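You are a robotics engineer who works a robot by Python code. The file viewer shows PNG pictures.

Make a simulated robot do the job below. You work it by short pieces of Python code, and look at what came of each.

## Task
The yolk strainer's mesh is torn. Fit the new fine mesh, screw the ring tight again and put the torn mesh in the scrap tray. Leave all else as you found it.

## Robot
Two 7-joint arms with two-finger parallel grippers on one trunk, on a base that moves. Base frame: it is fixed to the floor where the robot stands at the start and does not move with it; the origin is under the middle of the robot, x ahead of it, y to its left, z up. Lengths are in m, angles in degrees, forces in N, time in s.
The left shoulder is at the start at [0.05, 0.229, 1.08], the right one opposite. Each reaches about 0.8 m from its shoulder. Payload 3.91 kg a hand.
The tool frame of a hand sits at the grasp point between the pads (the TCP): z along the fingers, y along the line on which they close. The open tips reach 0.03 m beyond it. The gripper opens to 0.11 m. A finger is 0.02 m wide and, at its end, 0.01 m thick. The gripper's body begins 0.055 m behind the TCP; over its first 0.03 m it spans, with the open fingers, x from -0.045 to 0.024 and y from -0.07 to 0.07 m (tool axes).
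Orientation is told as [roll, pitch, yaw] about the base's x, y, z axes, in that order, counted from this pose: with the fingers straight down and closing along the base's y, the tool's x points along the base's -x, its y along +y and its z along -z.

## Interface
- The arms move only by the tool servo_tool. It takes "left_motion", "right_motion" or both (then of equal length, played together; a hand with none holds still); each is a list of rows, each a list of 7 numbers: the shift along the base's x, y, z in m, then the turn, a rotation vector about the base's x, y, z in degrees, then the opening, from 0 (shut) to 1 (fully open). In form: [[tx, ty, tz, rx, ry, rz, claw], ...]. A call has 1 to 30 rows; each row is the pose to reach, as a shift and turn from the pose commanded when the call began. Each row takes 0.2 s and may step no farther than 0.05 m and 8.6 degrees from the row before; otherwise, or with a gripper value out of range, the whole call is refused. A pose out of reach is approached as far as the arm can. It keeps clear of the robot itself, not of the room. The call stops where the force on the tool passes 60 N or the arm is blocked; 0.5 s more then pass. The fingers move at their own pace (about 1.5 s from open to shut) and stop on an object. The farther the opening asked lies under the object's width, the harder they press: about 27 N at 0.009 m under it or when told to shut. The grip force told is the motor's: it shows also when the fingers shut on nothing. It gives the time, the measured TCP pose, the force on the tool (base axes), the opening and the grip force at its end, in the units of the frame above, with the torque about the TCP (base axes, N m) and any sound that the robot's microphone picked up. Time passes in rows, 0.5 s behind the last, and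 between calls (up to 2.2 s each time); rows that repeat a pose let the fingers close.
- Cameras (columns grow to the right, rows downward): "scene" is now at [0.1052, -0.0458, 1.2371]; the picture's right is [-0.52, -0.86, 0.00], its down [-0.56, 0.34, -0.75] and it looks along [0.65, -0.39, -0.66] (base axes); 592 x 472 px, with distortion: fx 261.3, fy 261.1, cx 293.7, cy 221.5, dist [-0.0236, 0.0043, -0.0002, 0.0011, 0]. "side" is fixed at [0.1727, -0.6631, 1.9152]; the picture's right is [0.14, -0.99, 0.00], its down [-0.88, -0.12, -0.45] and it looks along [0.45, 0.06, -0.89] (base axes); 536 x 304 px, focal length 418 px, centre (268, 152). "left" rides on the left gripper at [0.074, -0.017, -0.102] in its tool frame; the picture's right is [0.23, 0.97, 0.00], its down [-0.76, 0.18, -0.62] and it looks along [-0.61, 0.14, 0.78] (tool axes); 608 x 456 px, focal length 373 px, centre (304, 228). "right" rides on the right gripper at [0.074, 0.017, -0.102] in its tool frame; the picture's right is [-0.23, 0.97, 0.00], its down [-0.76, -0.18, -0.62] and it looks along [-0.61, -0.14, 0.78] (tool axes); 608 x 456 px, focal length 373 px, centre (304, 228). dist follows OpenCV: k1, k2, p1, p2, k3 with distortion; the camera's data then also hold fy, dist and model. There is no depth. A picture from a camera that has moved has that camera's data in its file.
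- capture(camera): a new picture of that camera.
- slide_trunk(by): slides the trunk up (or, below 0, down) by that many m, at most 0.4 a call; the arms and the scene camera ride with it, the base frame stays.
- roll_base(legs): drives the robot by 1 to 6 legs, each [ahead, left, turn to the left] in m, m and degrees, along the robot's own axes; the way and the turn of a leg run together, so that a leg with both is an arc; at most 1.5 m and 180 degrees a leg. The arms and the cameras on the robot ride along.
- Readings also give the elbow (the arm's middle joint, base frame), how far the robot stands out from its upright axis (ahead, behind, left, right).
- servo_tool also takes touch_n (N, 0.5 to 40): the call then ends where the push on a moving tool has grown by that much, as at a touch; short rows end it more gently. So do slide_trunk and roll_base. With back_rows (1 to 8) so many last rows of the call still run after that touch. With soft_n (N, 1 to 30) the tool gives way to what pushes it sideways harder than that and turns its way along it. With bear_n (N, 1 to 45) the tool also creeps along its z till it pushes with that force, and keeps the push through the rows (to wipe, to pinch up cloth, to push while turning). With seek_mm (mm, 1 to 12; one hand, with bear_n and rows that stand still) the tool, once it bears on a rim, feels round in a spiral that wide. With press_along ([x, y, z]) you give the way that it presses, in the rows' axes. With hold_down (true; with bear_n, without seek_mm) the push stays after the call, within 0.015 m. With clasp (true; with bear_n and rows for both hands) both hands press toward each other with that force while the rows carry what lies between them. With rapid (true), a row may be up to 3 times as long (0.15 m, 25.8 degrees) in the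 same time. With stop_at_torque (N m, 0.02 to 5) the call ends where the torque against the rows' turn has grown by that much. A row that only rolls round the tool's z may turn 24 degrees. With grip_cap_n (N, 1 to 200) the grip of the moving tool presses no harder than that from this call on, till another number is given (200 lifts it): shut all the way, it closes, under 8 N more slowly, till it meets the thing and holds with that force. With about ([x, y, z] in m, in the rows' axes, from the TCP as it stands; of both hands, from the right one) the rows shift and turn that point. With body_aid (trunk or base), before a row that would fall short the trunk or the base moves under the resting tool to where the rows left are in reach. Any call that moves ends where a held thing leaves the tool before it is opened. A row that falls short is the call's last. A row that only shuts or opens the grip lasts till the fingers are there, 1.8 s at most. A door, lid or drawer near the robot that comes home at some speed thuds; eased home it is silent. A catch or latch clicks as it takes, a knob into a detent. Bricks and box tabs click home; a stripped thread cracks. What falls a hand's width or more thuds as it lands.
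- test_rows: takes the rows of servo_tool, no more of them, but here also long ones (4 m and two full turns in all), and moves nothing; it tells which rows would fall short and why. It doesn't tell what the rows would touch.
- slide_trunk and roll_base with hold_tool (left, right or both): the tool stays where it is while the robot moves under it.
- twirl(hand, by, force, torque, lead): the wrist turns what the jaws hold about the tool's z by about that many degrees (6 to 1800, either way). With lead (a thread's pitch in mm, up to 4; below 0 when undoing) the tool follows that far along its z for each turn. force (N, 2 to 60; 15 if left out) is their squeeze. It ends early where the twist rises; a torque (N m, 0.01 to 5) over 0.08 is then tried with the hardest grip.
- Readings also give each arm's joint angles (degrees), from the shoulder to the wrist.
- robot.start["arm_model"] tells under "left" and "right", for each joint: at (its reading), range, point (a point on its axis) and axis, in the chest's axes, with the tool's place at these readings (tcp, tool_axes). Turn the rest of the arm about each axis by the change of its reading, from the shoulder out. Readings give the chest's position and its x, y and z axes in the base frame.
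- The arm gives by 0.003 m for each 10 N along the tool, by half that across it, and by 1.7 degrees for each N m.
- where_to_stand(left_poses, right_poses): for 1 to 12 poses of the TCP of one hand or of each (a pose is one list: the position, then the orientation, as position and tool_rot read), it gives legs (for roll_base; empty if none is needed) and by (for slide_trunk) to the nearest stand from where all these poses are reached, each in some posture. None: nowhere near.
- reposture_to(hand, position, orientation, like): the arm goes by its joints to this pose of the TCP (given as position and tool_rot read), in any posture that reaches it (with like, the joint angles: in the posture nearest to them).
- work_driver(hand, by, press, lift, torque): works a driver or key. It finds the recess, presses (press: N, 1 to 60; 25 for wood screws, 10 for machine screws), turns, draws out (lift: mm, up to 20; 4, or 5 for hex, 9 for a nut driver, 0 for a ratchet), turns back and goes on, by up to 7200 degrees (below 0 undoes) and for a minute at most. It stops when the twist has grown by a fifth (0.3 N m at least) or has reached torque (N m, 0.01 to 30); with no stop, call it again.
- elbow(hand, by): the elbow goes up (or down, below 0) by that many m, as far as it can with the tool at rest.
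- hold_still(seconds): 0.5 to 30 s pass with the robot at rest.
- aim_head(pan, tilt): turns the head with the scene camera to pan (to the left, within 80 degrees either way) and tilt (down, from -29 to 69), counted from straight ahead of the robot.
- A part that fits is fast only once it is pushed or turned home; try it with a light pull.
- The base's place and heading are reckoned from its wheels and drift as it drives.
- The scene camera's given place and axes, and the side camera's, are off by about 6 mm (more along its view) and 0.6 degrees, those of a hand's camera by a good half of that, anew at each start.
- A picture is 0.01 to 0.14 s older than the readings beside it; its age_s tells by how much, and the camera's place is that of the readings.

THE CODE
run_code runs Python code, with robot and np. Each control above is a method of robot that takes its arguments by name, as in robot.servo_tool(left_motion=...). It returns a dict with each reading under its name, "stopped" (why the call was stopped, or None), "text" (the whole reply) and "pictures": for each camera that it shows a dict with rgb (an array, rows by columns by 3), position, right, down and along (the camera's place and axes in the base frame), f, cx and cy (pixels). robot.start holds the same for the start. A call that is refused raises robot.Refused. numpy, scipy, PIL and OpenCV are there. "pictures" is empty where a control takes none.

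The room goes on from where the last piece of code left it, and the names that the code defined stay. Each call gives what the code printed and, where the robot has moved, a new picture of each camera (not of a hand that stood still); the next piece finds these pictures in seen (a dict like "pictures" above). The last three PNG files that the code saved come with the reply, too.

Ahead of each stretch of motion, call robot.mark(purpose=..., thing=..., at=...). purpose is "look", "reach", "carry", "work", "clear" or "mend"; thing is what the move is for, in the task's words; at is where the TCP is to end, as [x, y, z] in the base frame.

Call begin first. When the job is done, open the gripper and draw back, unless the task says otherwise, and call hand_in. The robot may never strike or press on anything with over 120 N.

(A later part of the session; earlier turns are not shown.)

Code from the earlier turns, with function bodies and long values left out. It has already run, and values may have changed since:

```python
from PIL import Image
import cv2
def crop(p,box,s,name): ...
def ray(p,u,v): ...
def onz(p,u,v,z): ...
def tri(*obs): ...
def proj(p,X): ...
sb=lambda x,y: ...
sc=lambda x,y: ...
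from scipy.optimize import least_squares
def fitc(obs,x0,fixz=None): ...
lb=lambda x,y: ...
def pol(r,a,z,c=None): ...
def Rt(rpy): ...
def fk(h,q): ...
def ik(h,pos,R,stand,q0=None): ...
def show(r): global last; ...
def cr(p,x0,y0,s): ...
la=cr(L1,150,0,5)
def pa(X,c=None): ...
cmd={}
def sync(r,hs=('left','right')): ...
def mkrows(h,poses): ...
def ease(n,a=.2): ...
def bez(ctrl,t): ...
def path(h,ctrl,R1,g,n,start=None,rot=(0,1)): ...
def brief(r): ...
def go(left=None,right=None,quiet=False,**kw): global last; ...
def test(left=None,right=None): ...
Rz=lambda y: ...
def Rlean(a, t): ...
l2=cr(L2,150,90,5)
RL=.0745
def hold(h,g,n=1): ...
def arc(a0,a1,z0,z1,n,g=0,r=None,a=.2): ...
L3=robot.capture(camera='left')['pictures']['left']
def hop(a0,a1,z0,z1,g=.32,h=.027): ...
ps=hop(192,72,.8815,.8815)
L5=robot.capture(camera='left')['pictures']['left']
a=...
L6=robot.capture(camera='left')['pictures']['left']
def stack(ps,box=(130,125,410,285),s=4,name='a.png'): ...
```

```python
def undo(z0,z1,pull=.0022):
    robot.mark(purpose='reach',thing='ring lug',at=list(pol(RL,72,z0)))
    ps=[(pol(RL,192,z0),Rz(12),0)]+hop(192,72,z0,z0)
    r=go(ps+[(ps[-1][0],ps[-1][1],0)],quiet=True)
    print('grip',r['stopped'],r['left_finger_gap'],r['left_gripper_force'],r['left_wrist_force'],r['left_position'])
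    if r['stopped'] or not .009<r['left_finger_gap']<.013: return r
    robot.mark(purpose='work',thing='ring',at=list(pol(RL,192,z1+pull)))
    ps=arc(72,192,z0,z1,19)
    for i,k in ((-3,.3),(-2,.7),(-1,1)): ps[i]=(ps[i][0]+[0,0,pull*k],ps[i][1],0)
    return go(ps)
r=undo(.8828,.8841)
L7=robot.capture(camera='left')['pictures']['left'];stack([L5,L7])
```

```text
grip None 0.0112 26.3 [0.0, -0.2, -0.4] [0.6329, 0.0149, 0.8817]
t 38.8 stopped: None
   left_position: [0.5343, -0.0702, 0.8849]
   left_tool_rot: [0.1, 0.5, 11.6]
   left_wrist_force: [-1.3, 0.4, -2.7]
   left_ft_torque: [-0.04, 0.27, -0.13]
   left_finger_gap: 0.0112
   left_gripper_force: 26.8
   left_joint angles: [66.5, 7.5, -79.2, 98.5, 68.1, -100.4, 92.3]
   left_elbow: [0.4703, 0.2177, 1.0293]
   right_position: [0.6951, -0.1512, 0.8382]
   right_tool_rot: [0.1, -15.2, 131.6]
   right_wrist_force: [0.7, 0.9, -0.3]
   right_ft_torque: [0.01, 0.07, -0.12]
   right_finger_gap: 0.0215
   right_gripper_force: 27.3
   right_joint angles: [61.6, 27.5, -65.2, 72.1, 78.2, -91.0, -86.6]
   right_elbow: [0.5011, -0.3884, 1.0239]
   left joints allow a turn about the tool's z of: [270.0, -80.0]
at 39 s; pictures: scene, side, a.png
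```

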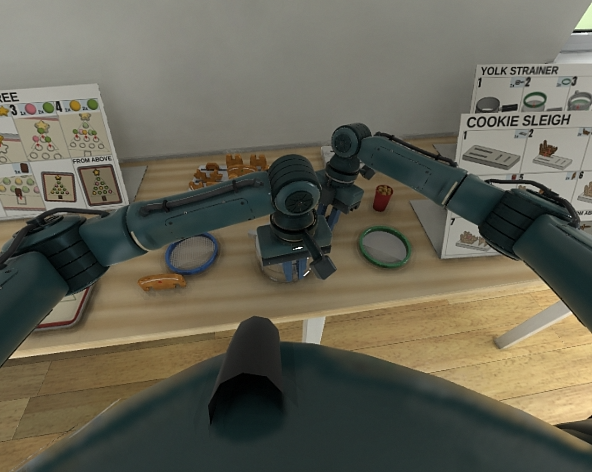

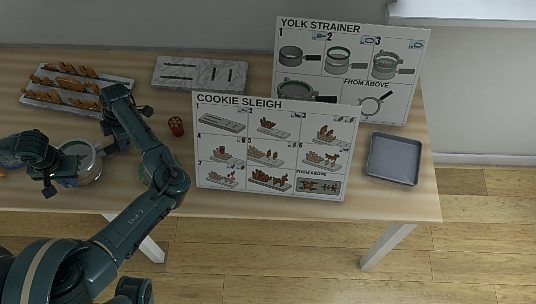

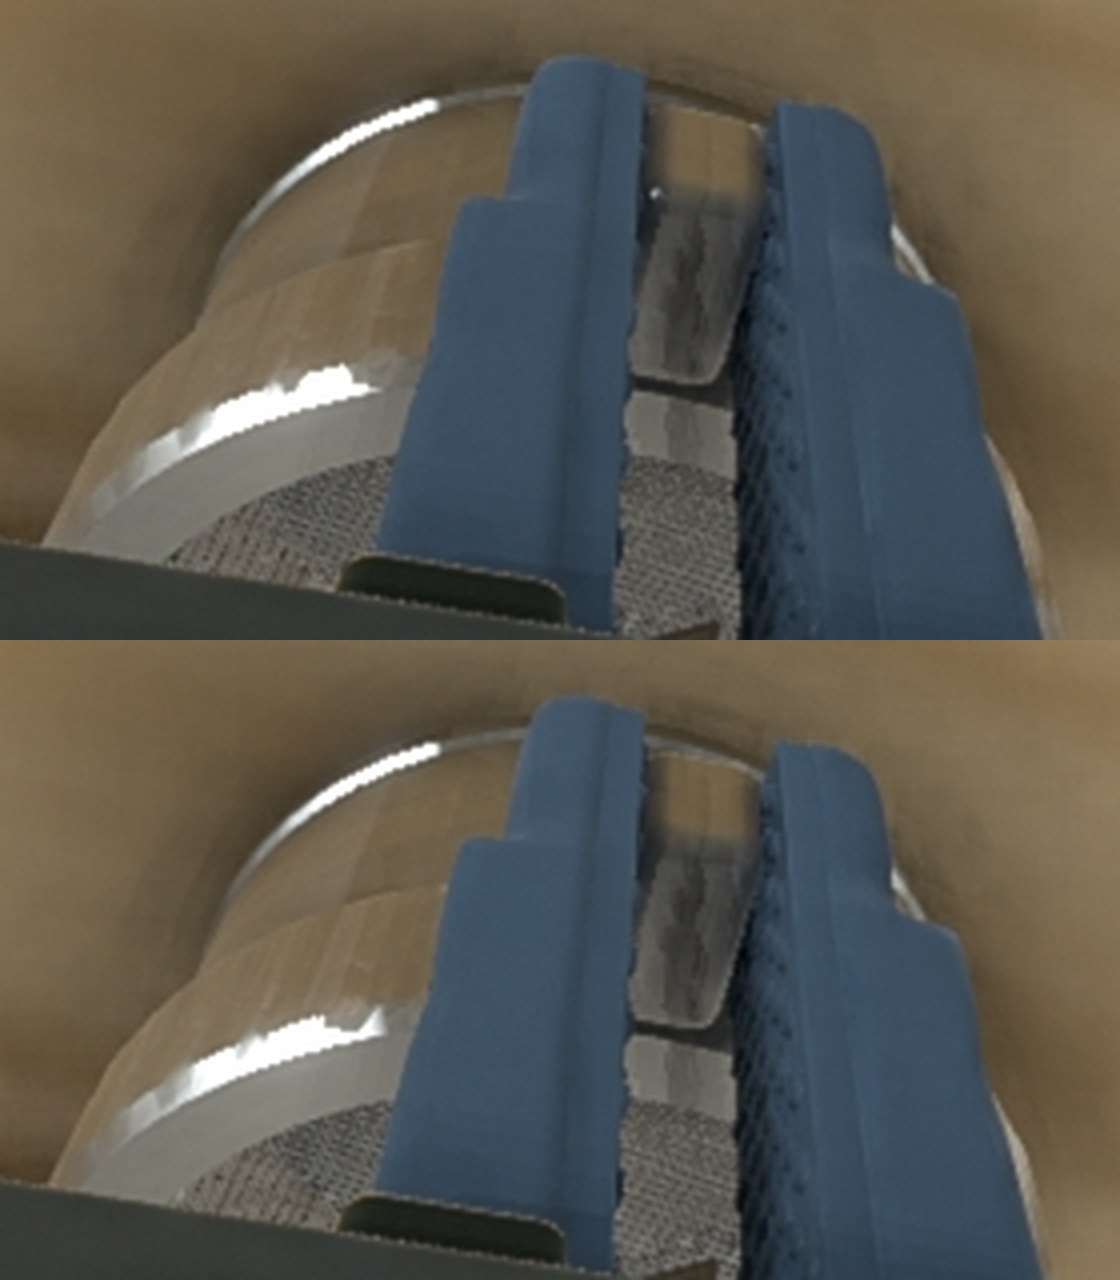

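```python
r=undo(.8840,.8852)
L8=robot.capture(camera='left')['pictures']['left'];stack([L7,L8])
```

```text
grip None 0.0113 27.5 [1.2, -1.1, -0.4] [0.6319, 0.0144, 0.8826]
t 48.8 stopped: None
   left_position: [0.5355, -0.0711, 0.8862]
   left_tool_rot: [0.3, 0.2, 11.8]
   left_wrist_force: [0.8, 0.0, -4.9]
   left_ft_torque: [-0.03, 0.23, -0.11]
   left_finger_gap: 0.0112
   left_gripper_force: 27.0
   left_joint angles: [65.4, 7.1, -77.9, 98.6, 67.0, -101.9, 92.3]
   left_elbow: [0.4677, 0.2131, 1.023]
   right_position: [0.6948, -0.1514, 0.8385]
   right_tool_rot: [0.0, -15.4, 132.1]
   right_wrist_force: [-0.5, 0.0, 0.6]
   right_ft_torque: [0.05, 0.22, 0.19]
   right_finger_gap: 0.0215
   right_gripper_force: 27.4
   right_joint angles: [61.7, 27.5, -65.2, 72.1, 78.4, -91.3, -87.0]
   right_elbow: [0.5035, -0.39, 1.0227]
   left joints allow a turn about the tool's z of: [270.0, -80.0]
at 49 s; pictures: scene, side, a.png
```

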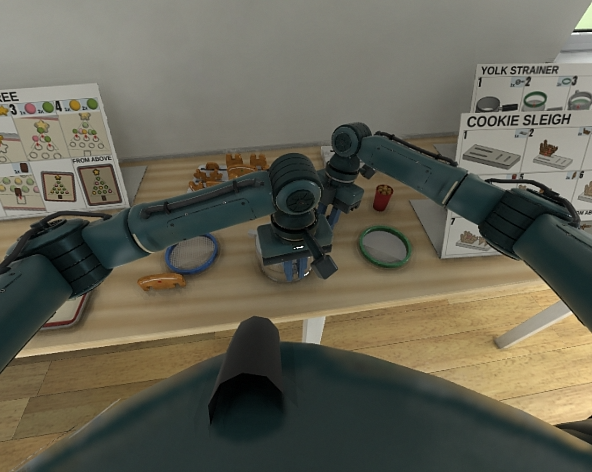

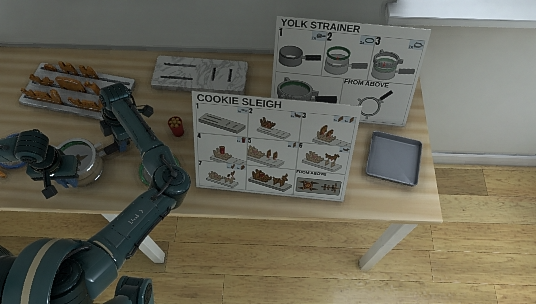

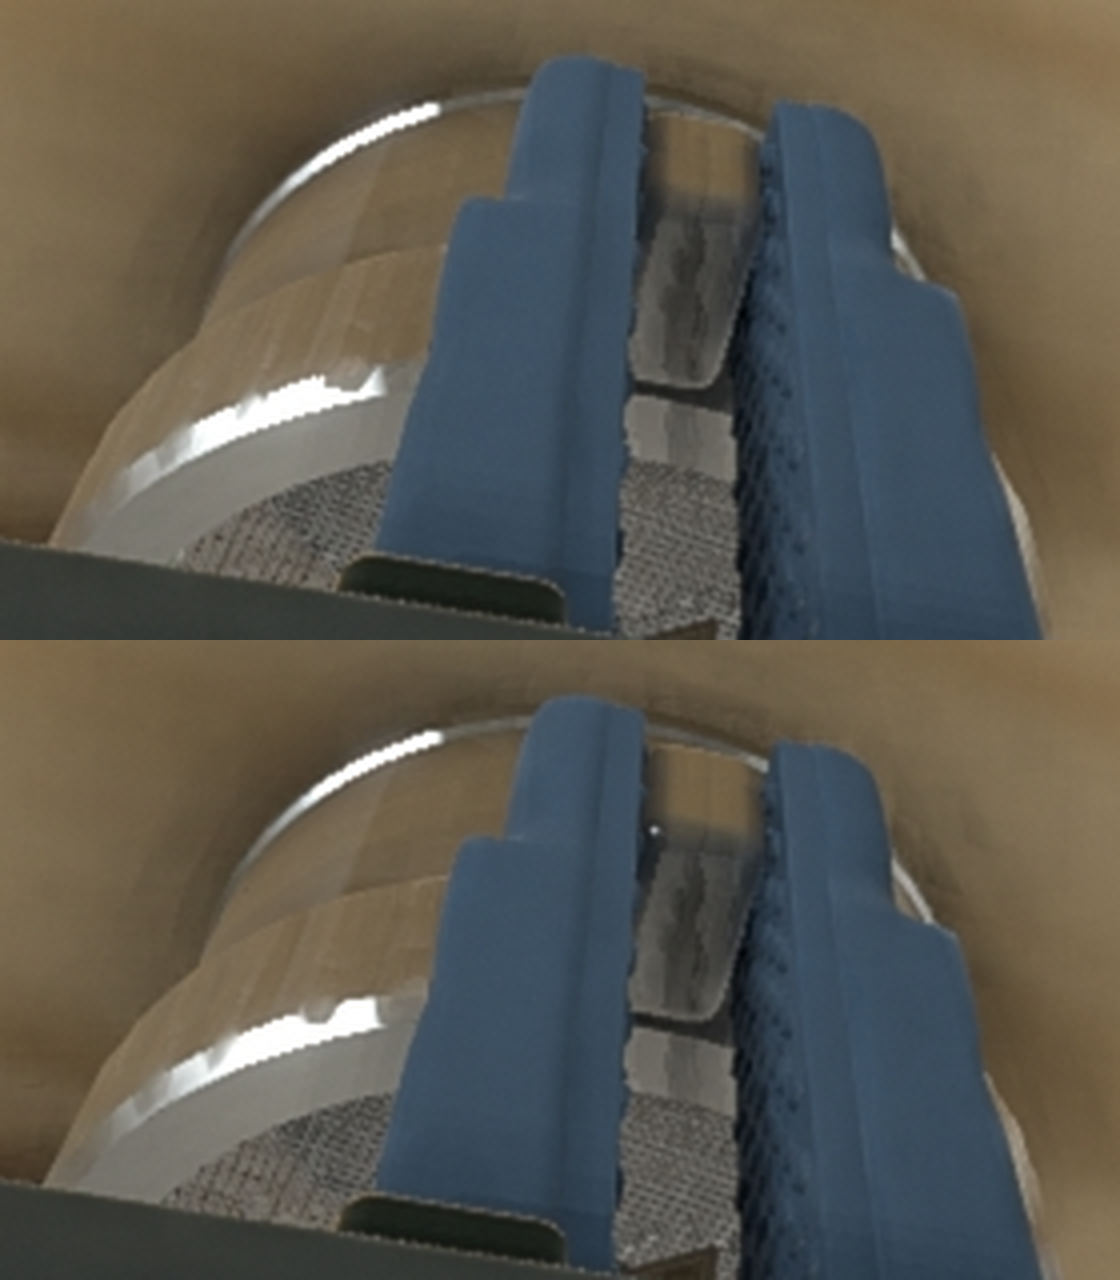

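```python
r=undo(.8847,.8858)
L9=robot.capture(camera='left')['pictures']['left'];stack([L8,L9])
```

```text
grip None 0.0112 26.8 [0.9, 0.3, -0.6] [0.6316, 0.0153, 0.8849]
t 58.8 stopped: None
   left_position: [0.5348, -0.071, 0.8882]
   left_tool_rot: [0.1, 0.2, 12.0]
   left_wrist_force: [0.8, 0.8, -0.3]
   left_ft_torque: [0.0, 0.09, 0.01]
   left_finger_gap: 0.0112
   left_gripper_force: 26.9
   left_joint angles: [66.7, 7.4, -78.8, 98.9, 68.2, -100.9, 93.1]
   left_elbow: [0.47, 0.2174, 1.0286]
   right_position: [0.6951, -0.1512, 0.8384]
   right_tool_rot: [-0.2, -14.9, 131.5]
   right_wrist_force: [1.1, 0.0, 1.4]
   right_ft_torque: [-0.05, -0.09, -0.09]
   right_finger_gap: 0.0215
   right_gripper_force: 27.1
   right_joint angles: [61.7, 27.7, -65.2, 72.5, 78.0, -91.0, -86.3]
   right_elbow: [0.5027, -0.3892, 1.022]
   left joints allow a turn about the tool's z of: [270.0, -80.0]
at 59 s; pictures: scene, side, a.png
```

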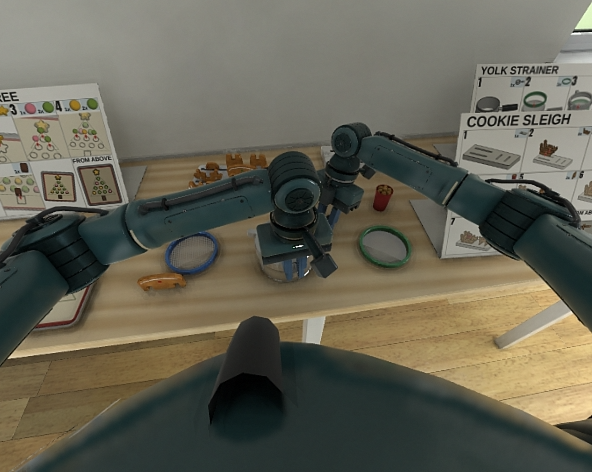

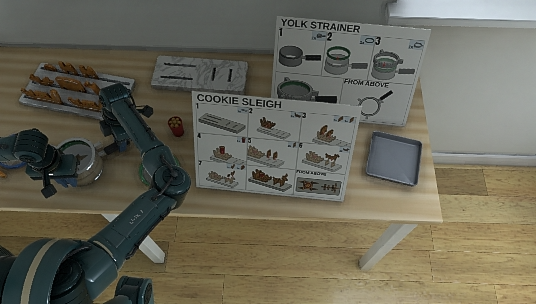

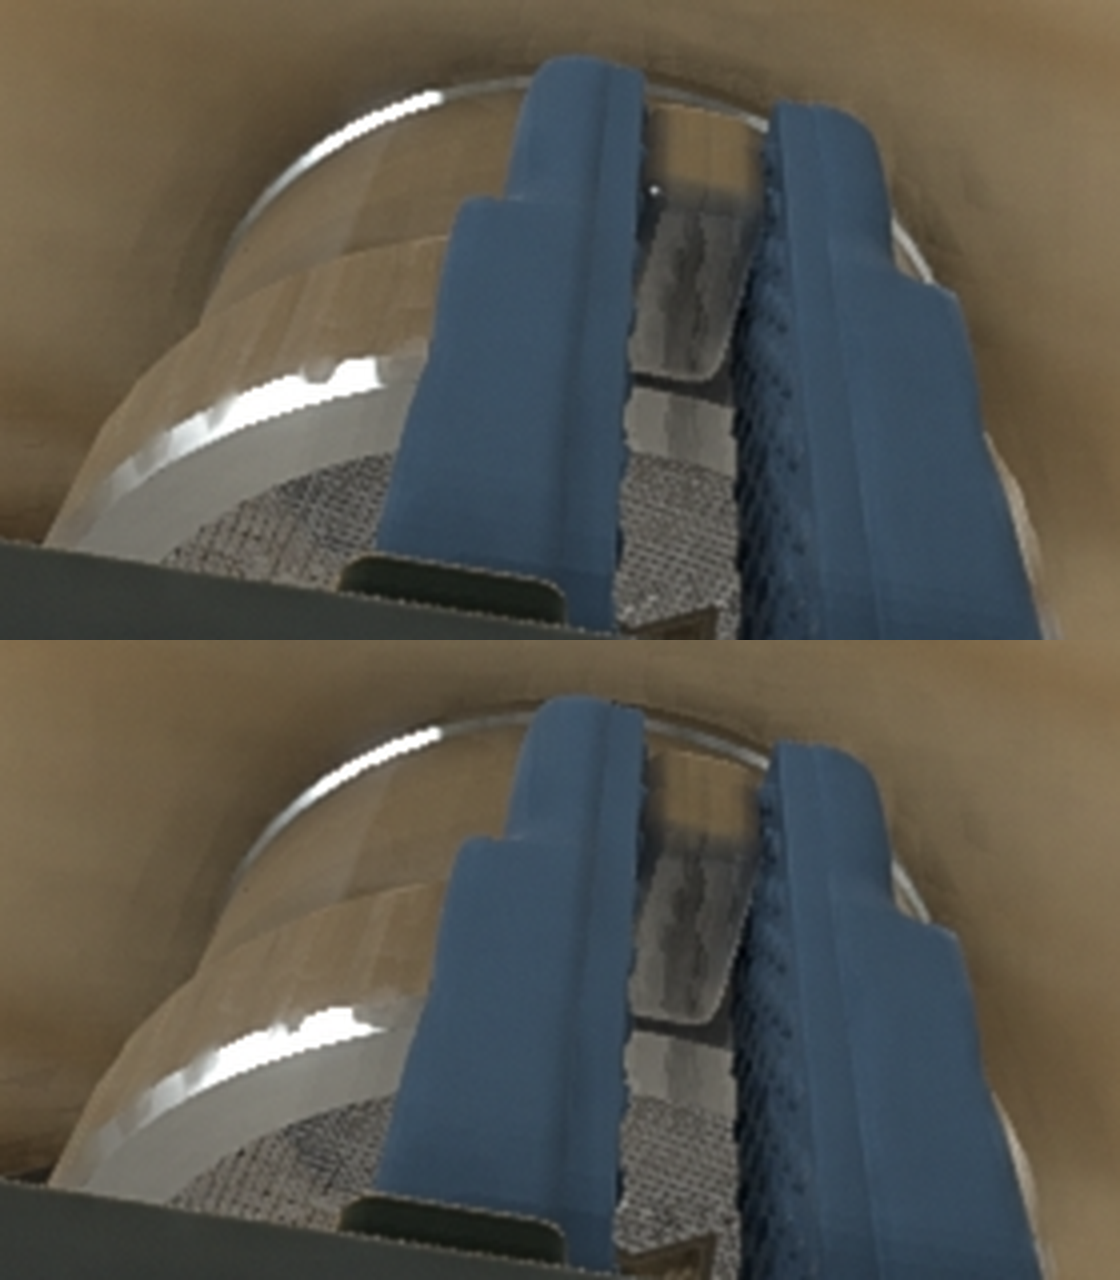

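```python
ring_off=dict(cmd['left']);ring_meas=(last['left_position'],last['left_tool_rot'])
robot.mark(purpose='carry',thing='ring',at=list(pol(RL,192,.922)))
r=go(path('left',[pol(RL,192,.922)],Rz(12),0,7),touch_n=5)
```

```text
t 60.6 stopped: None
   left_position: [0.5349, -0.0701, 0.9212]
   left_tool_rot: [0.1, 0.1, 12.0]
   left_wrist_force: [0.0, 0.1, -0.6]
   left_ft_torque: [-0.01, 0.12, 0.0]
   left_finger_gap: 0.0112
   left_gripper_force: 27.1
   left_joint angles: [72.8, 7.6, -79.1, 100.1, 74.5, -101.1, 95.3]
   left_elbow: [0.4828, 0.2185, 1.0585]
   right_position: [0.6951, -0.1513, 0.8384]
   right_tool_rot: [-0.2, -14.9, 131.5]
   right_wrist_force: [0.8, -0.1, 0.1]
   right_ft_torque: [-0.04, -0.01, -0.06]
   right_finger_gap: 0.0215
   right_gripper_force: 27.0
   right_joint angles: [61.7, 27.7, -65.2, 72.5, 78.1, -91.0, -86.3]
   right_elbow: [0.5027, -0.3892, 1.022]
   left joints allow a turn about the tool's z of: [270.0, -80.0]
at 61 s; pictures: scene, left, side
```

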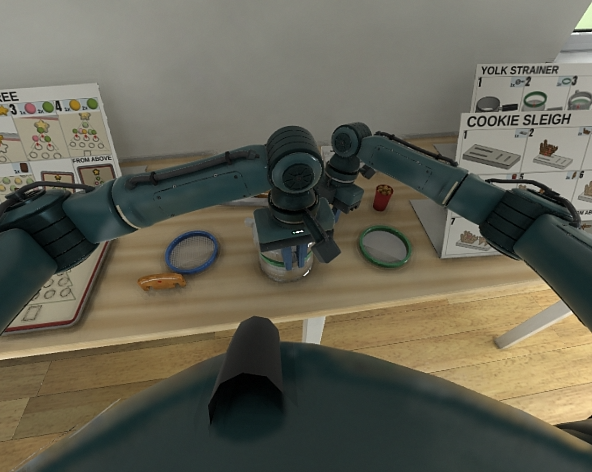

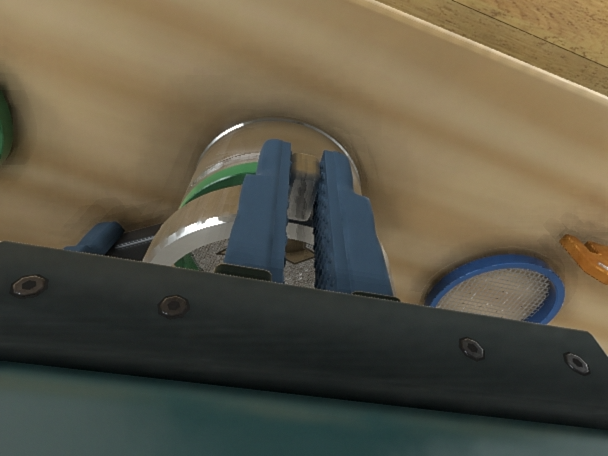

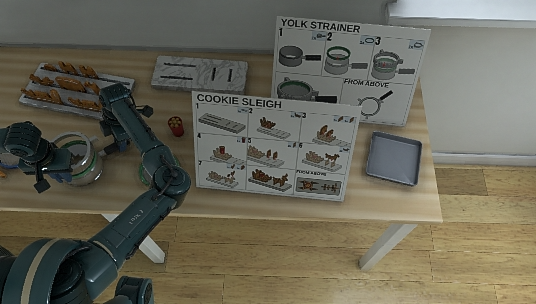

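```python
handle_pose=dict(cmd['right'])
Lp=path('left',[[.535,-.02,.955],[.52,.15,.96]],Rz(12),0,10)
p1=pol(.140,-48.4,.885)
Rp=hold('right',.36)+[(pol(.133,-48.4,.850),cmd['right']['R'],.36),(pol(.137,-48.4,.868),cmd['right']['R'],.36),(p1,cmd['right']['R'],.36)]
Rp+=path('right',[pol(.15,-48.4,.945),[.575,-.10,.945],pol(.0545,180,.925)],Rz(90),.3,12,start=Rp[-1])
test(Lp+[Lp[-1]]*(len(Rp)-len(Lp)),Rp)
robot.mark(purpose='reach',thing='torn mesh',at=list(pol(.0545,180,.925)))
r=go(Lp,Rp)
```

```text
every row is in reach
t 64.0 stopped: None
   left_position: [0.5191, 0.1494, 0.9598]
   left_tool_rot: [0.1, 0.1, 11.9]
   left_wrist_force: [0.7, -0.4, -1.6]
   left_ft_torque: [-0.01, 0.09, 0.0]
   left_finger_gap: 0.0112
   left_gripper_force: 27.6
   left_joint angles: [75.4, 48.7, -72.9, 121.9, 85.1, -100.3, 77.3]
   left_elbow: [0.3789, 0.4101, 1.0996]
   right_position: [0.5544, -0.0542, 0.9257]
   right_tool_rot: [-0.1, 0.0, 90.0]
   right_wrist_force: [-0.2, -0.9, 0.4]
   right_ft_torque: [-0.03, 0.02, 0.0]
   right_finger_gap: 0.0328
   right_gripper_force: 0.0
   right_joint angles: [74.0, 21.2, -78.4, 107.0, 77.2, -99.6, -0.8]
   right_elbow: [0.5296, -0.3526, 1.0708]
   left joints allow a turn about the tool's z of: [250.0, -90.0]
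   right joints allow a turn about the tool's z of: [170.0, -170.0]
at 64 s; pictures: scene, right, left, side
```

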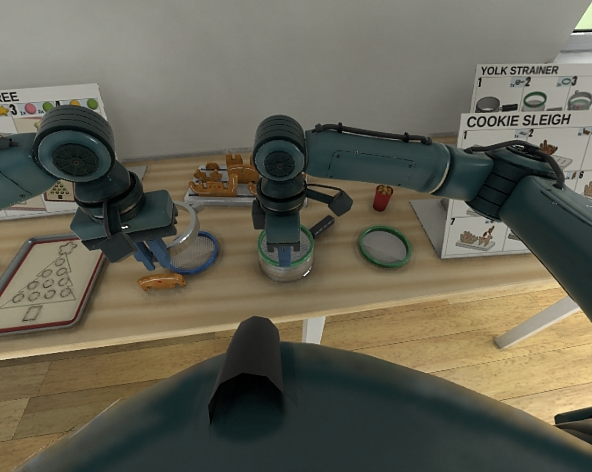

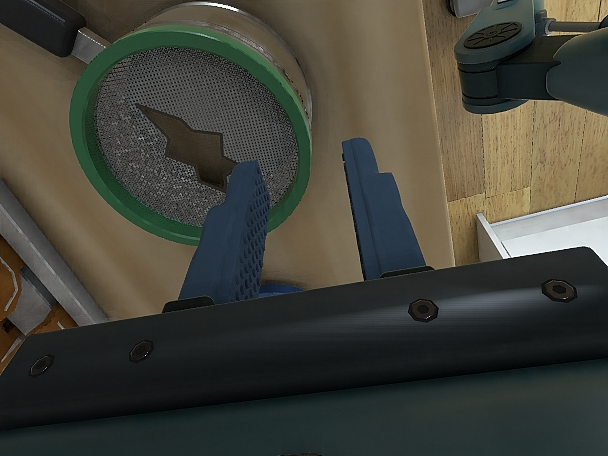

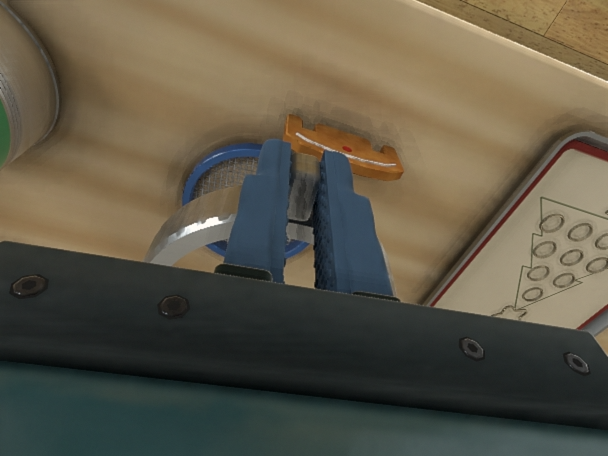

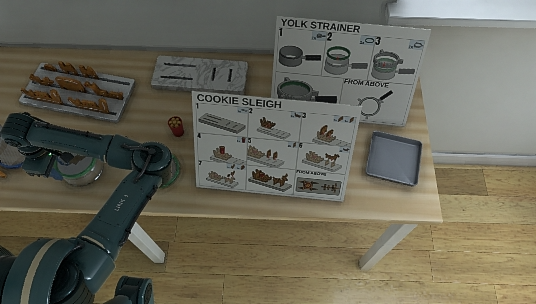

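```python
R4=seen['right'];L10=seen['left']
crop(R4,(50,0,330,260),4,'a.png');crop(L10,(0,0,80,190),5,'b.png');crop(seen['scene'],(245,205,345,290),8,'c.png')
```

```text
at 64 s; pictures: a.png, b.png, c.png
```

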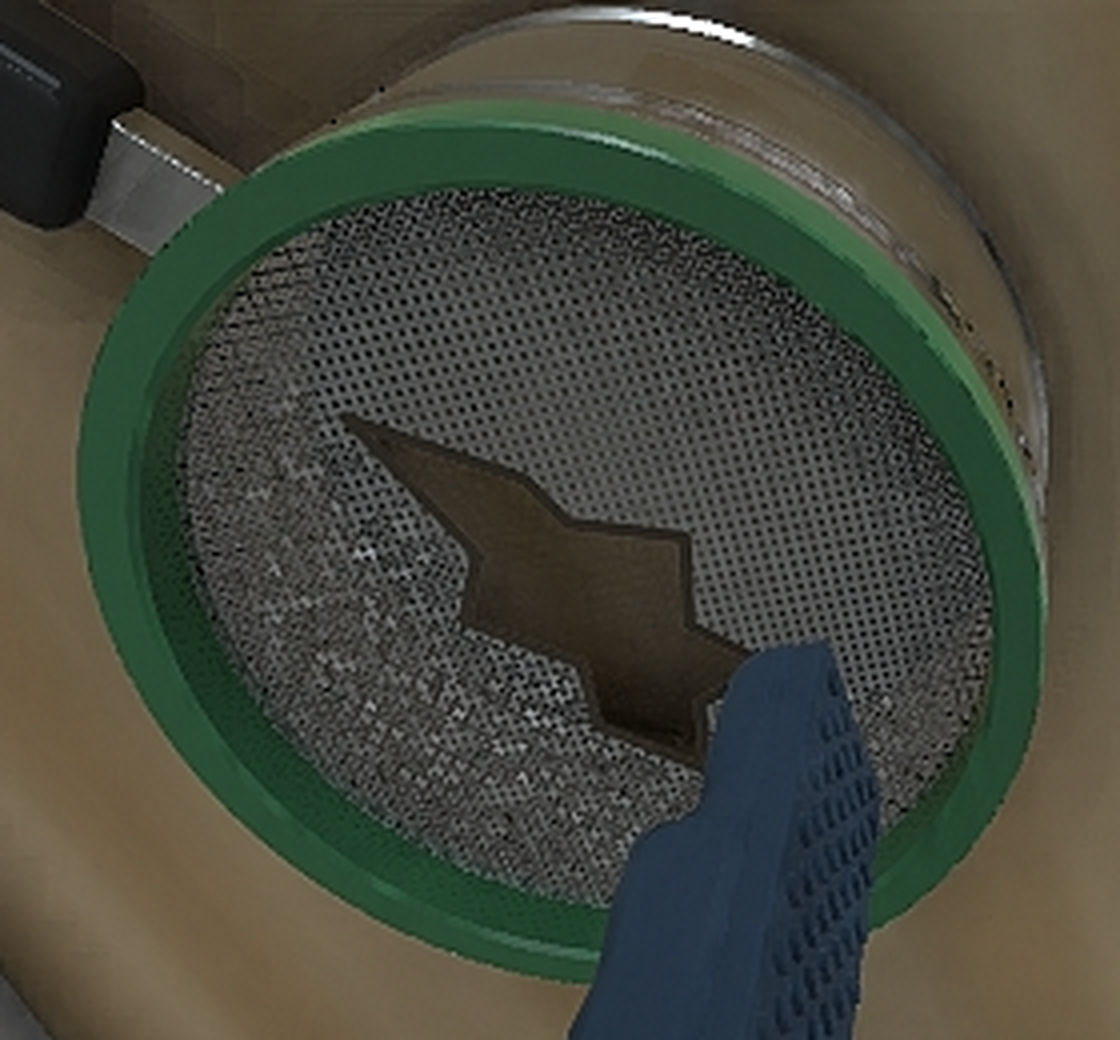

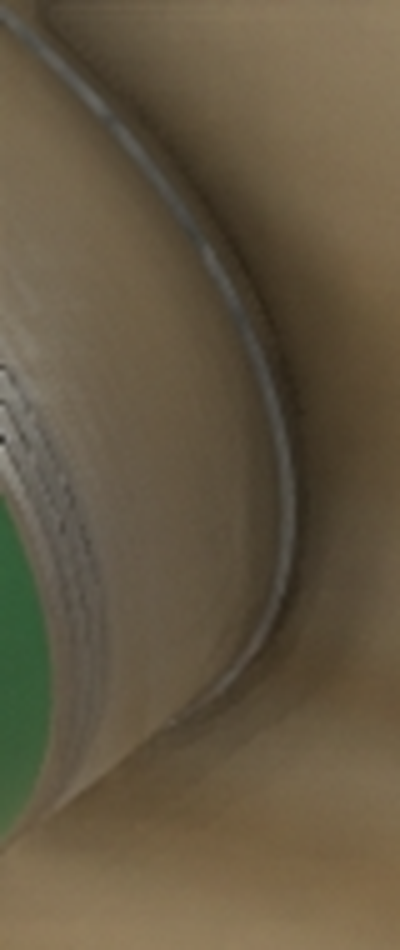

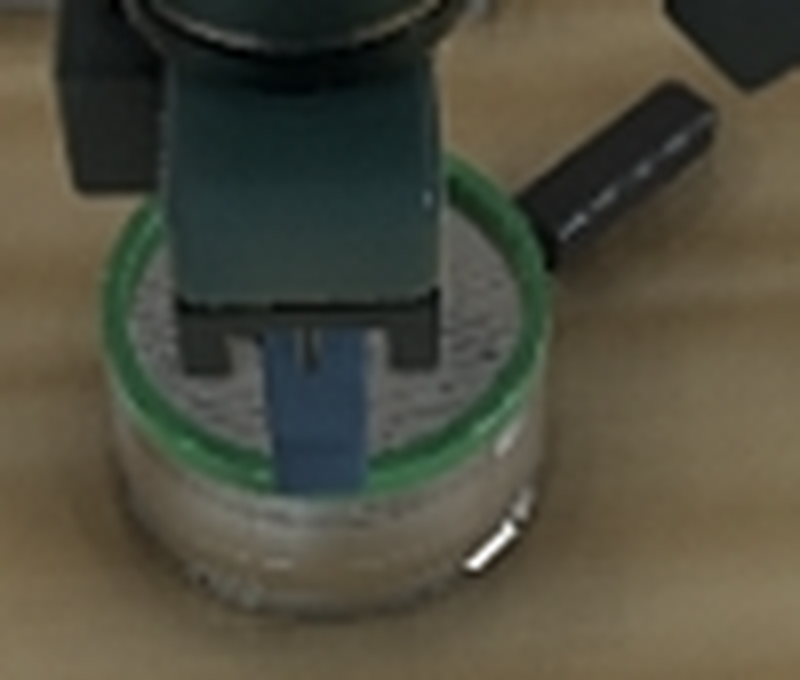

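```python
r4=cr(R4,50,0,4)
mo=[r4(*a) for a in [(78,470),(100,345),(160,245),(230,188),(400,120),(520,122),(660,165),(800,240),(930,360),(1015,490),(1044,620),(1025,760),(960,862),(880,928),(580,983),(450,955),(300,865),(180,735),(105,600)]]
mi=[r4(*a) for a in [(127,480),(150,365),(215,275),(330,212),(480,186),(640,210),(790,288),(910,400),(980,530),(995,640),(975,770),(900,875),(580,958),(440,915),(300,825),(190,690),(140,580)]]
mb=[r4(*a) for a in [(178,460),(195,590),(265,715),(370,820),(480,880),(600,908)]]
for z in (.860,.863,.866): print(z,fitc(mo,[.61,-.056,.058],z),fitc(mi,[.61,-.056,.05],z))
for z in (.850,.853,.856): print(z,fitc(mb,[.61,-.056,.05],z))
print('tear',tri(r4(342,413),l2(878,874),la(443,540)),tri(r4(690,535),la(645,375),l2(552,818)))
bb=[r4(*a) for a in [(400,80),(480,28),(580,6),(720,22),(850,95),(970,220),(1035,340),(1050,420)]]
lz=cr(L10,0,0,5);bl=[lz(*a) for a in [(10,8),(120,115),(215,245),(275,370),(298,500),(280,620),(220,700)]]
print(fitc(bb,[.61,-.056,.059],.802),fitc(bl,[.61,-.056,.059],.802),fitc(bb+bl,[.61,-.056,.059,.8]))
```

```text
0.86 (array([ 0.6117, -0.0531,  0.0583]), np.float64(0.0015)) (array([ 0.6118, -0.0531,  0.0528]), np.float64(0.0009))
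0.863 (array([ 0.6104, -0.0544,  0.0573]), np.float64(0.0015)) (array([ 0.6104, -0.0545,  0.0519]), np.float64(0.0009))
0.866 (array([ 0.6091, -0.0558,  0.0562]), np.float64(0.0014)) (array([ 0.6091, -0.0558,  0.0509]), np.float64(0.0009))
0.85 (array([ 0.6124, -0.0529,  0.0513]), np.float64(0.0004))
0.853 (array([ 0.6111, -0.0541,  0.0505]), np.float64(0.0004))
0.856 (array([ 0.6098, -0.0554,  0.0496]), np.float64(0.0004))
tear (array([ 0.6301, -0.0849,  0.8533]), [0.0006, 0.0002, 0.0006]) (array([ 0.5952, -0.0614,  0.8535]), [0.0007, 0.0008, 0.0003])
(array([ 0.6106, -0.0545,  0.0592]), np.float64(0.0009)) (array([ 0.611 , -0.0581,  0.0595]), np.float64(0.0003)) (array([ 0.6094, -0.0557,  0.0582,  0.8044]), np.float64(0.001))
at 64 s; pictures: none, as the robot has not moved
```

```python
G1=np.array([.610-.0535,-.0562,.8865])
robot.mark(purpose='reach',thing='torn mesh',at=list(G1))
r=go(right=path('right',[G1],Rz(90),.22,5),quiet=True);print(r['stopped'],r['right_position'],r['right_wrist_force'])
r=go(right=hold('right',0,1))
```

```text
None [0.5561, -0.0543, 0.8864] [-0.1, -0.3, 0.5]
t 66.8 stopped: None
   left_position: [0.5192, 0.1493, 0.9597]
   left_tool_rot: [0.1, 0.1, 11.9]
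   left_wrist_force: [-0.4, -0.3, -2.2]
   left_mean force: [0.06, 0.07, -1.37]
   left_ft_torque: [0.01, 0.1, 0.0]
   left_finger_gap: 0.0112
   left_gripper_force: 26.8
   left_joint angles: [75.4, 48.7, -72.9, 121.9, 85.1, -100.3, 77.3]
   left_elbow: [0.3789, 0.4101, 1.0996]
   right_position: [0.5556, -0.0545, 0.8864]
   right_tool_rot: [-0.2, 0.0, 90.0]
   right_wrist_force: [0.8, 0.1, 0.9]
   right_mean force: [0.37, -0.5, 0.03]
   right_ft_torque: [-0.05, 0.03, -0.02]
   right_finger_gap: 0.0073
   right_gripper_force: 27.2
   right_joint angles: [70.3, 21.4, -81.4, 105.6, 72.5, -95.9, -2.1]
   right_elbow: [0.5237, -0.3516, 1.0498]
   right joints allow a turn about the tool's z of: [180.0, -170.0]
at 67 s; pictures: scene, right, side
```

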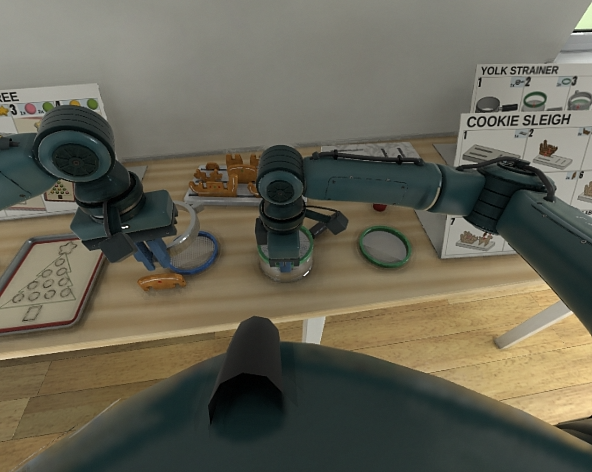

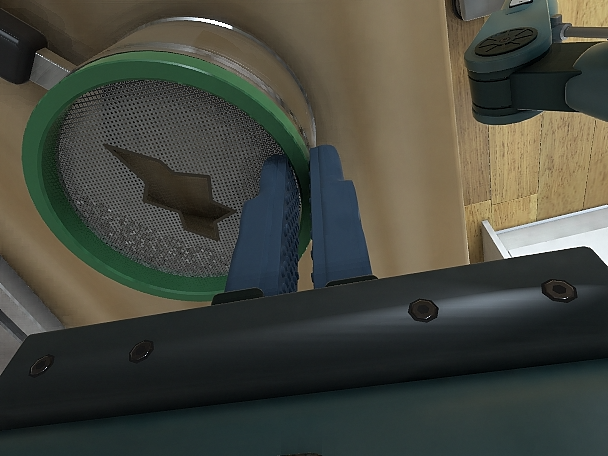

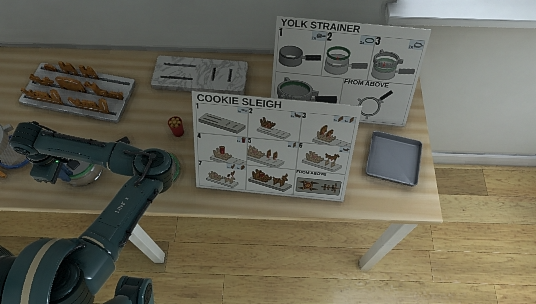

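```python
R5=seen['right'];mesh_pose=dict(cmd['right']);mesh_meas=last['right_position']
T=np.array([.561-.0535,-.178,.880])
robot.mark(purpose='carry',thing='torn mesh',at=[T[0],T[1],.835])
ps=path('right',[G1+[0,0,.016]],Rz(90),0,3)
ps+=path('right',[G1+[0,0,.035],T+[0,0,.035],T],Rz(90),0,9,start=ps[-1])
r=go(right=ps)
```

```text
t 69.7 stopped: None
   left_position: [0.5191, 0.1494, 0.9597]
   left_tool_rot: [0.1, 0.1, 11.9]
   left_wrist_force: [-0.2, 0.4, -1.1]
   left_ft_torque: [-0.01, 0.11, 0.0]
   left_finger_gap: 0.0112
   left_gripper_force: 26.5
   left_joint angles: [75.4, 48.7, -72.9, 121.9, 85.0, -100.2, 77.2]
   left_elbow: [0.3789, 0.4101, 1.0996]
   right_position: [0.5053, -0.177, 0.8799]
   right_tool_rot: [-0.1, 0.0, 90.1]
   right_wrist_force: [-0.4, 0.1, -0.4]
   right_ft_torque: [0.0, 0.03, -0.01]
   right_finger_gap: 0.0073
   right_gripper_force: 27.2
   right_joint angles: [65.9, 46.3, -80.9, 128.5, 71.7, -93.5, -3.6]
   right_elbow: [0.4681, -0.4773, 1.0593]
   right joints allow a turn about the tool's z of: [180.0, -170.0]
at 70 s; pictures: scene, right, side
```

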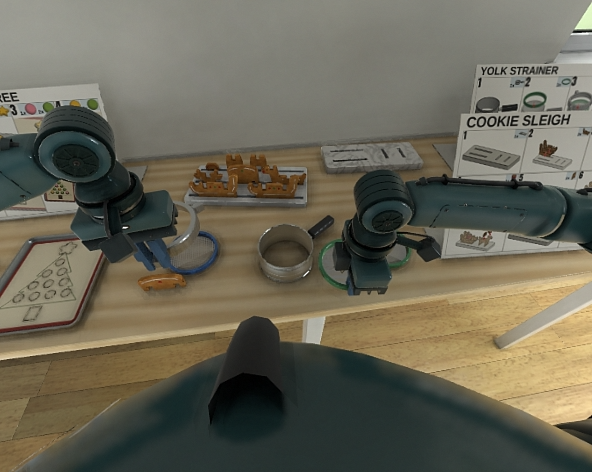

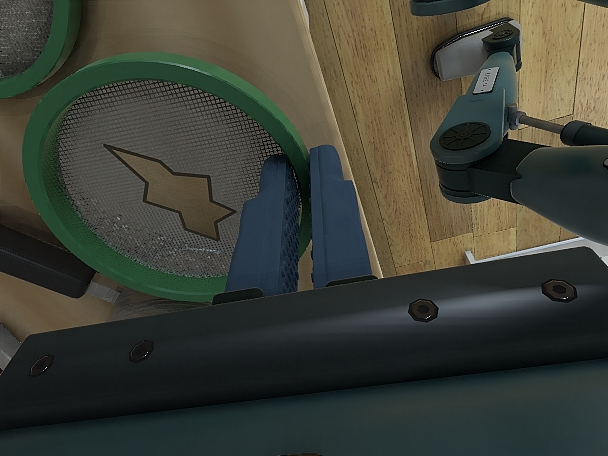

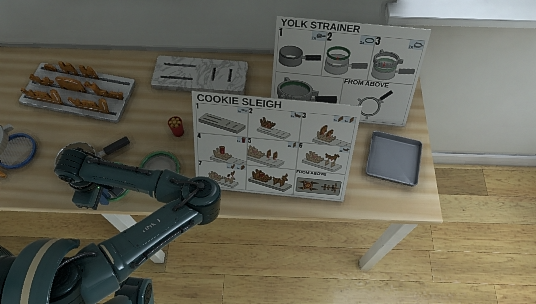

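```python
R6=seen['right'];C6=seen['scene']
crop(C6,(245,205,345,290),8,'c.png')
def down(h,zs,xy=None):
    p=cmd[h]['p'] if xy is None else xy
    return [(np.array([p[0],p[1],z]),cmd[h]['R'],cmd[h]['g']) for z in zs]
r=go(right=down('right',[.872,.860,.851,.846]),quiet=True)
r=go(right=down('right',np.arange(.8445,.829,-.0015)),touch_n=2.5)
```

```text
t 73.5 stopped: stopped in row 11 (right hand): the force on the tool changed by as much as was asked; the commanded pose now lies on the row's line, as far along as the tool got
   left_position: [0.5191, 0.1493, 0.9597]
   left_tool_rot: [0.1, 0.1, 11.9]
   left_wrist_force: [0.1, -0.6, -1.3]
   left_ft_torque: [0.0, 0.07, 0.0]
   left_finger_gap: 0.0112
   left_gripper_force: 27.0
   left_joint angles: [75.4, 48.7, -72.9, 121.9, 85.0, -100.2, 77.2]
   left_elbow: [0.3789, 0.4101, 1.0996]
   right_position: [0.5068, -0.1777, 0.8339]
   right_tool_rot: [-0.1, 0.0, 90.1]
   right_wrist_force: [0.6, 0.6, 1.1]
   right_ft_torque: [-0.01, 0.01, -0.01]
   right_finger_gap: 0.0073
   right_gripper_force: 26.7
   right_joint angles: [60.9, 45.7, -84.5, 125.2, 64.6, -88.9, -5.3]
   right_elbow: [0.4595, -0.4734, 1.0388]
   right joints allow a turn about the tool's z of: [190.0, -170.0]
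   stopped in row 11 (right hand): the force on the tool changed by as much as was asked; the commanded pose now lies on the row's line, as far along as the tool got
at 73 s; pictures: scene, right, side, c.png
```

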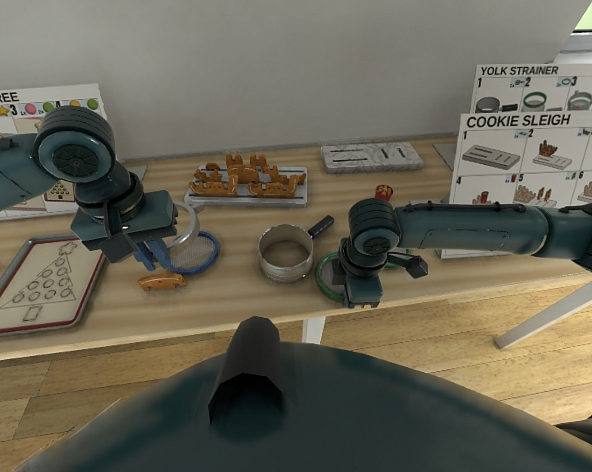

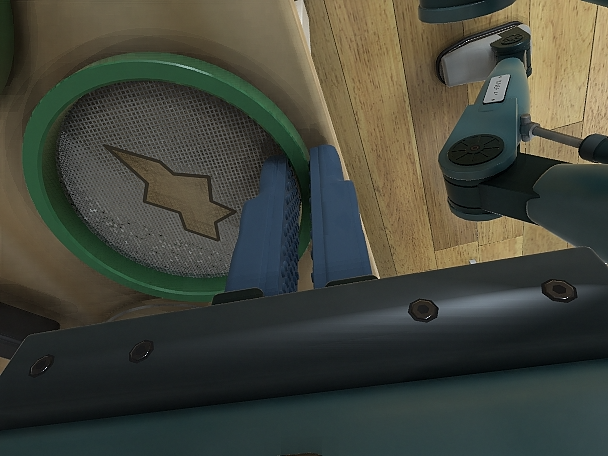

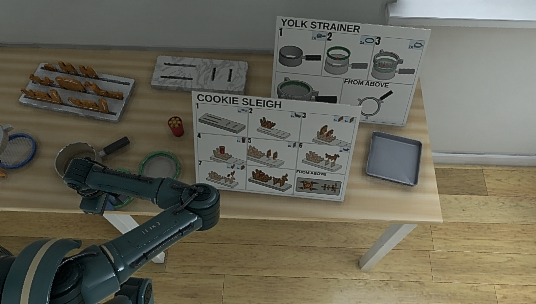

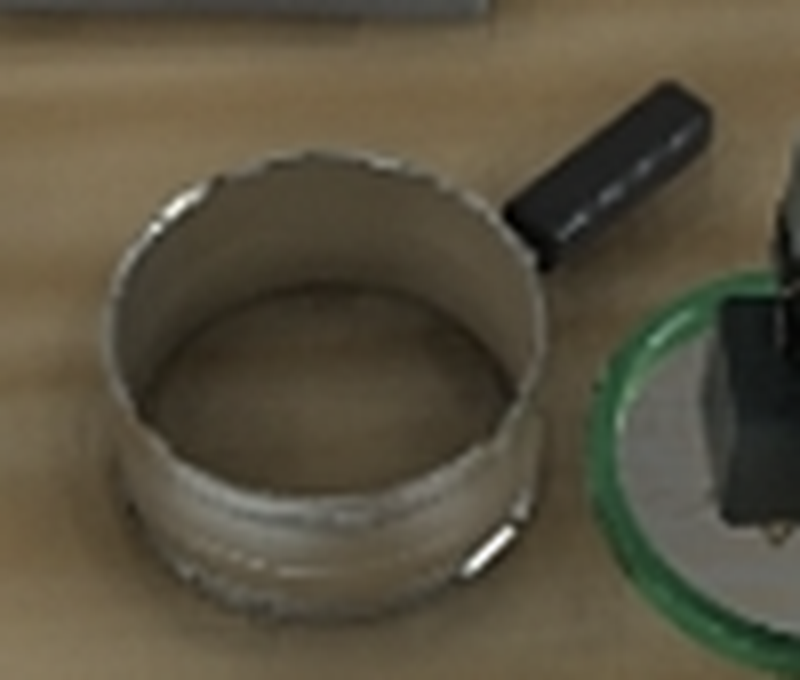

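```python
torn_pose=np.array(last['right_position'])
N=np.array([.6335-.0535,-.2845,.873])
robot.mark(purpose='reach',thing='new fine mesh',at=list(N))
p=cmd['right']['p']
ps=hold('right',.22)+path('right',[p+[0,0,.018]],Rz(90),.22,2)
ps+=path('right',[p+[0,0,.045],N+[0,0,.012],N],Rz(90),.22,8,start=ps[-1])
r=go(right=ps)
```

```text
t 76.2 stopped: None
   left_position: [0.5191, 0.1494, 0.9597]
   left_tool_rot: [0.1, 0.1, 11.9]
   left_wrist_force: [-0.1, 0.5, -1.4]
   left_ft_torque: [-0.03, 0.12, 0.0]
   left_finger_gap: 0.0112
   left_gripper_force: 26.7
   left_joint angles: [75.4, 48.7, -72.9, 121.9, 85.0, -100.2, 77.2]
   left_elbow: [0.3789, 0.4101, 1.0996]
   right_position: [0.5803, -0.2824, 0.8727]
   right_tool_rot: [-0.1, 0.0, 90.1]
   right_wrist_force: [-0.6, 0.9, 1.0]
   right_ft_torque: [0.03, 0.04, -0.02]
   right_finger_gap: 0.0243
   right_gripper_force: 0.0
   right_joint angles: [65.0, 61.6, -77.1, 117.1, 75.4, -87.1, -29.6]
   right_elbow: [0.4125, -0.5344, 1.0849]
   right joints allow a turn about the tool's z of: [200.0, -140.0]
at 76 s; pictures: scene, right, side
```

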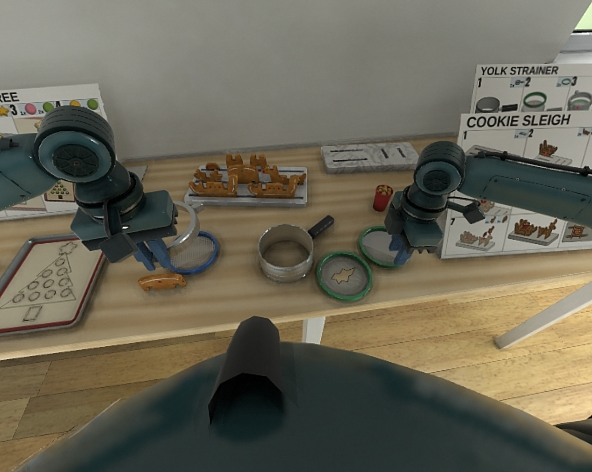

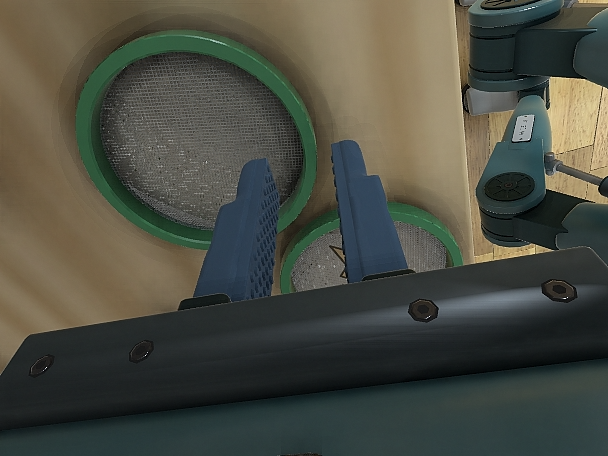

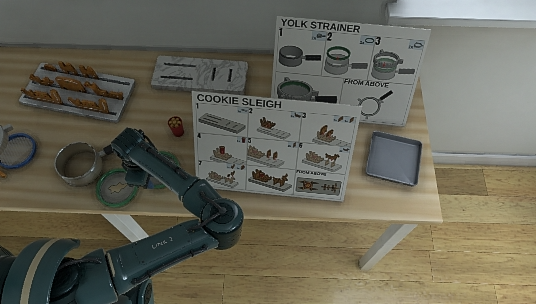

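```python
R7=seen['right']
def green_pts(p,z,c,rin=.040,rout=.070,skip=None):
    hsv=cv2.cvtColor(p['rgb'],cv2.COLOR_RGB2HSV).astype(float)
    rgb=p['rgb'].astype(float)
    gm=(rgb[...,1]-np.maximum(rgb[...,0],rgb[...,2]))/(rgb[...,1]+5)
    from scipy.ndimage import map_coordinates
    out=[]
    for a in np.arange(0,360,4):
        rs=np.arange(rin,rout,.0001)
        X=np.stack([c[0]+rs*np.cos(np.radians(a)),c[1]+rs*np.sin(np.radians(a)),np.full_like(rs,z)],1)
        uv=proj(p,X);v=map_coordinates(gm,[uv[:,1],uv[:,0]],order=1)>.15
        if v.sum()>30: out.append((a,X[np.where(v)[0][0],:2],X[np.where(v)[0][-1],:2]))
    return out
def cfit(P,c):
    P=np.array(P)
    r=least_squares(lambda x:np.hypot(*(P-x[:2]).T)-x[2],[c[0],c[1],.057],loss='soft_l1',f_scale=.0003)
    return r.x.round(4),np.abs(r.fun).mean().round(4)
def meshc(p,z,c,rng=(-60,100)):
    g=green_pts(p,z,c)
    return cfit([o for a,i,o in g if (a-rng[0])%360<=rng[1]-rng[0]],c),cfit([o for a,i,o in g if not 100<a<200],c)
print('torn hover',meshc(R4,.864,[.61,-.055]))
print('torn gripped',meshc(R5,.864,[.61,-.055]),mesh_meas)
print('new',meshc(R7,.8115,[.6335,-.2845]),last['right_position'])
crop(R7,(50,0,330,260),4,'a.png')
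```

```text
torn hover ((array([ 0.6101, -0.055 ,  0.0571]), np.float64(0.0001)), (array([ 0.6086, -0.0549,  0.0584]), np.float64(0.0003)))
torn gripped ((array([ 0.6098, -0.0558,  0.0569]), np.float64(0.0005)), (array([ 0.6078, -0.056 ,  0.0585]), np.float64(0.0007))) [0.5556, -0.0545, 0.8864]
new ((array([ 0.6315, -0.2816,  0.0573]), np.float64(0.0002)), (array([ 0.63  , -0.2816,  0.0586]), np.float64(0.0004))) [0.5803, -0.2824, 0.8727]
at 76 s; pictures: a.png
```

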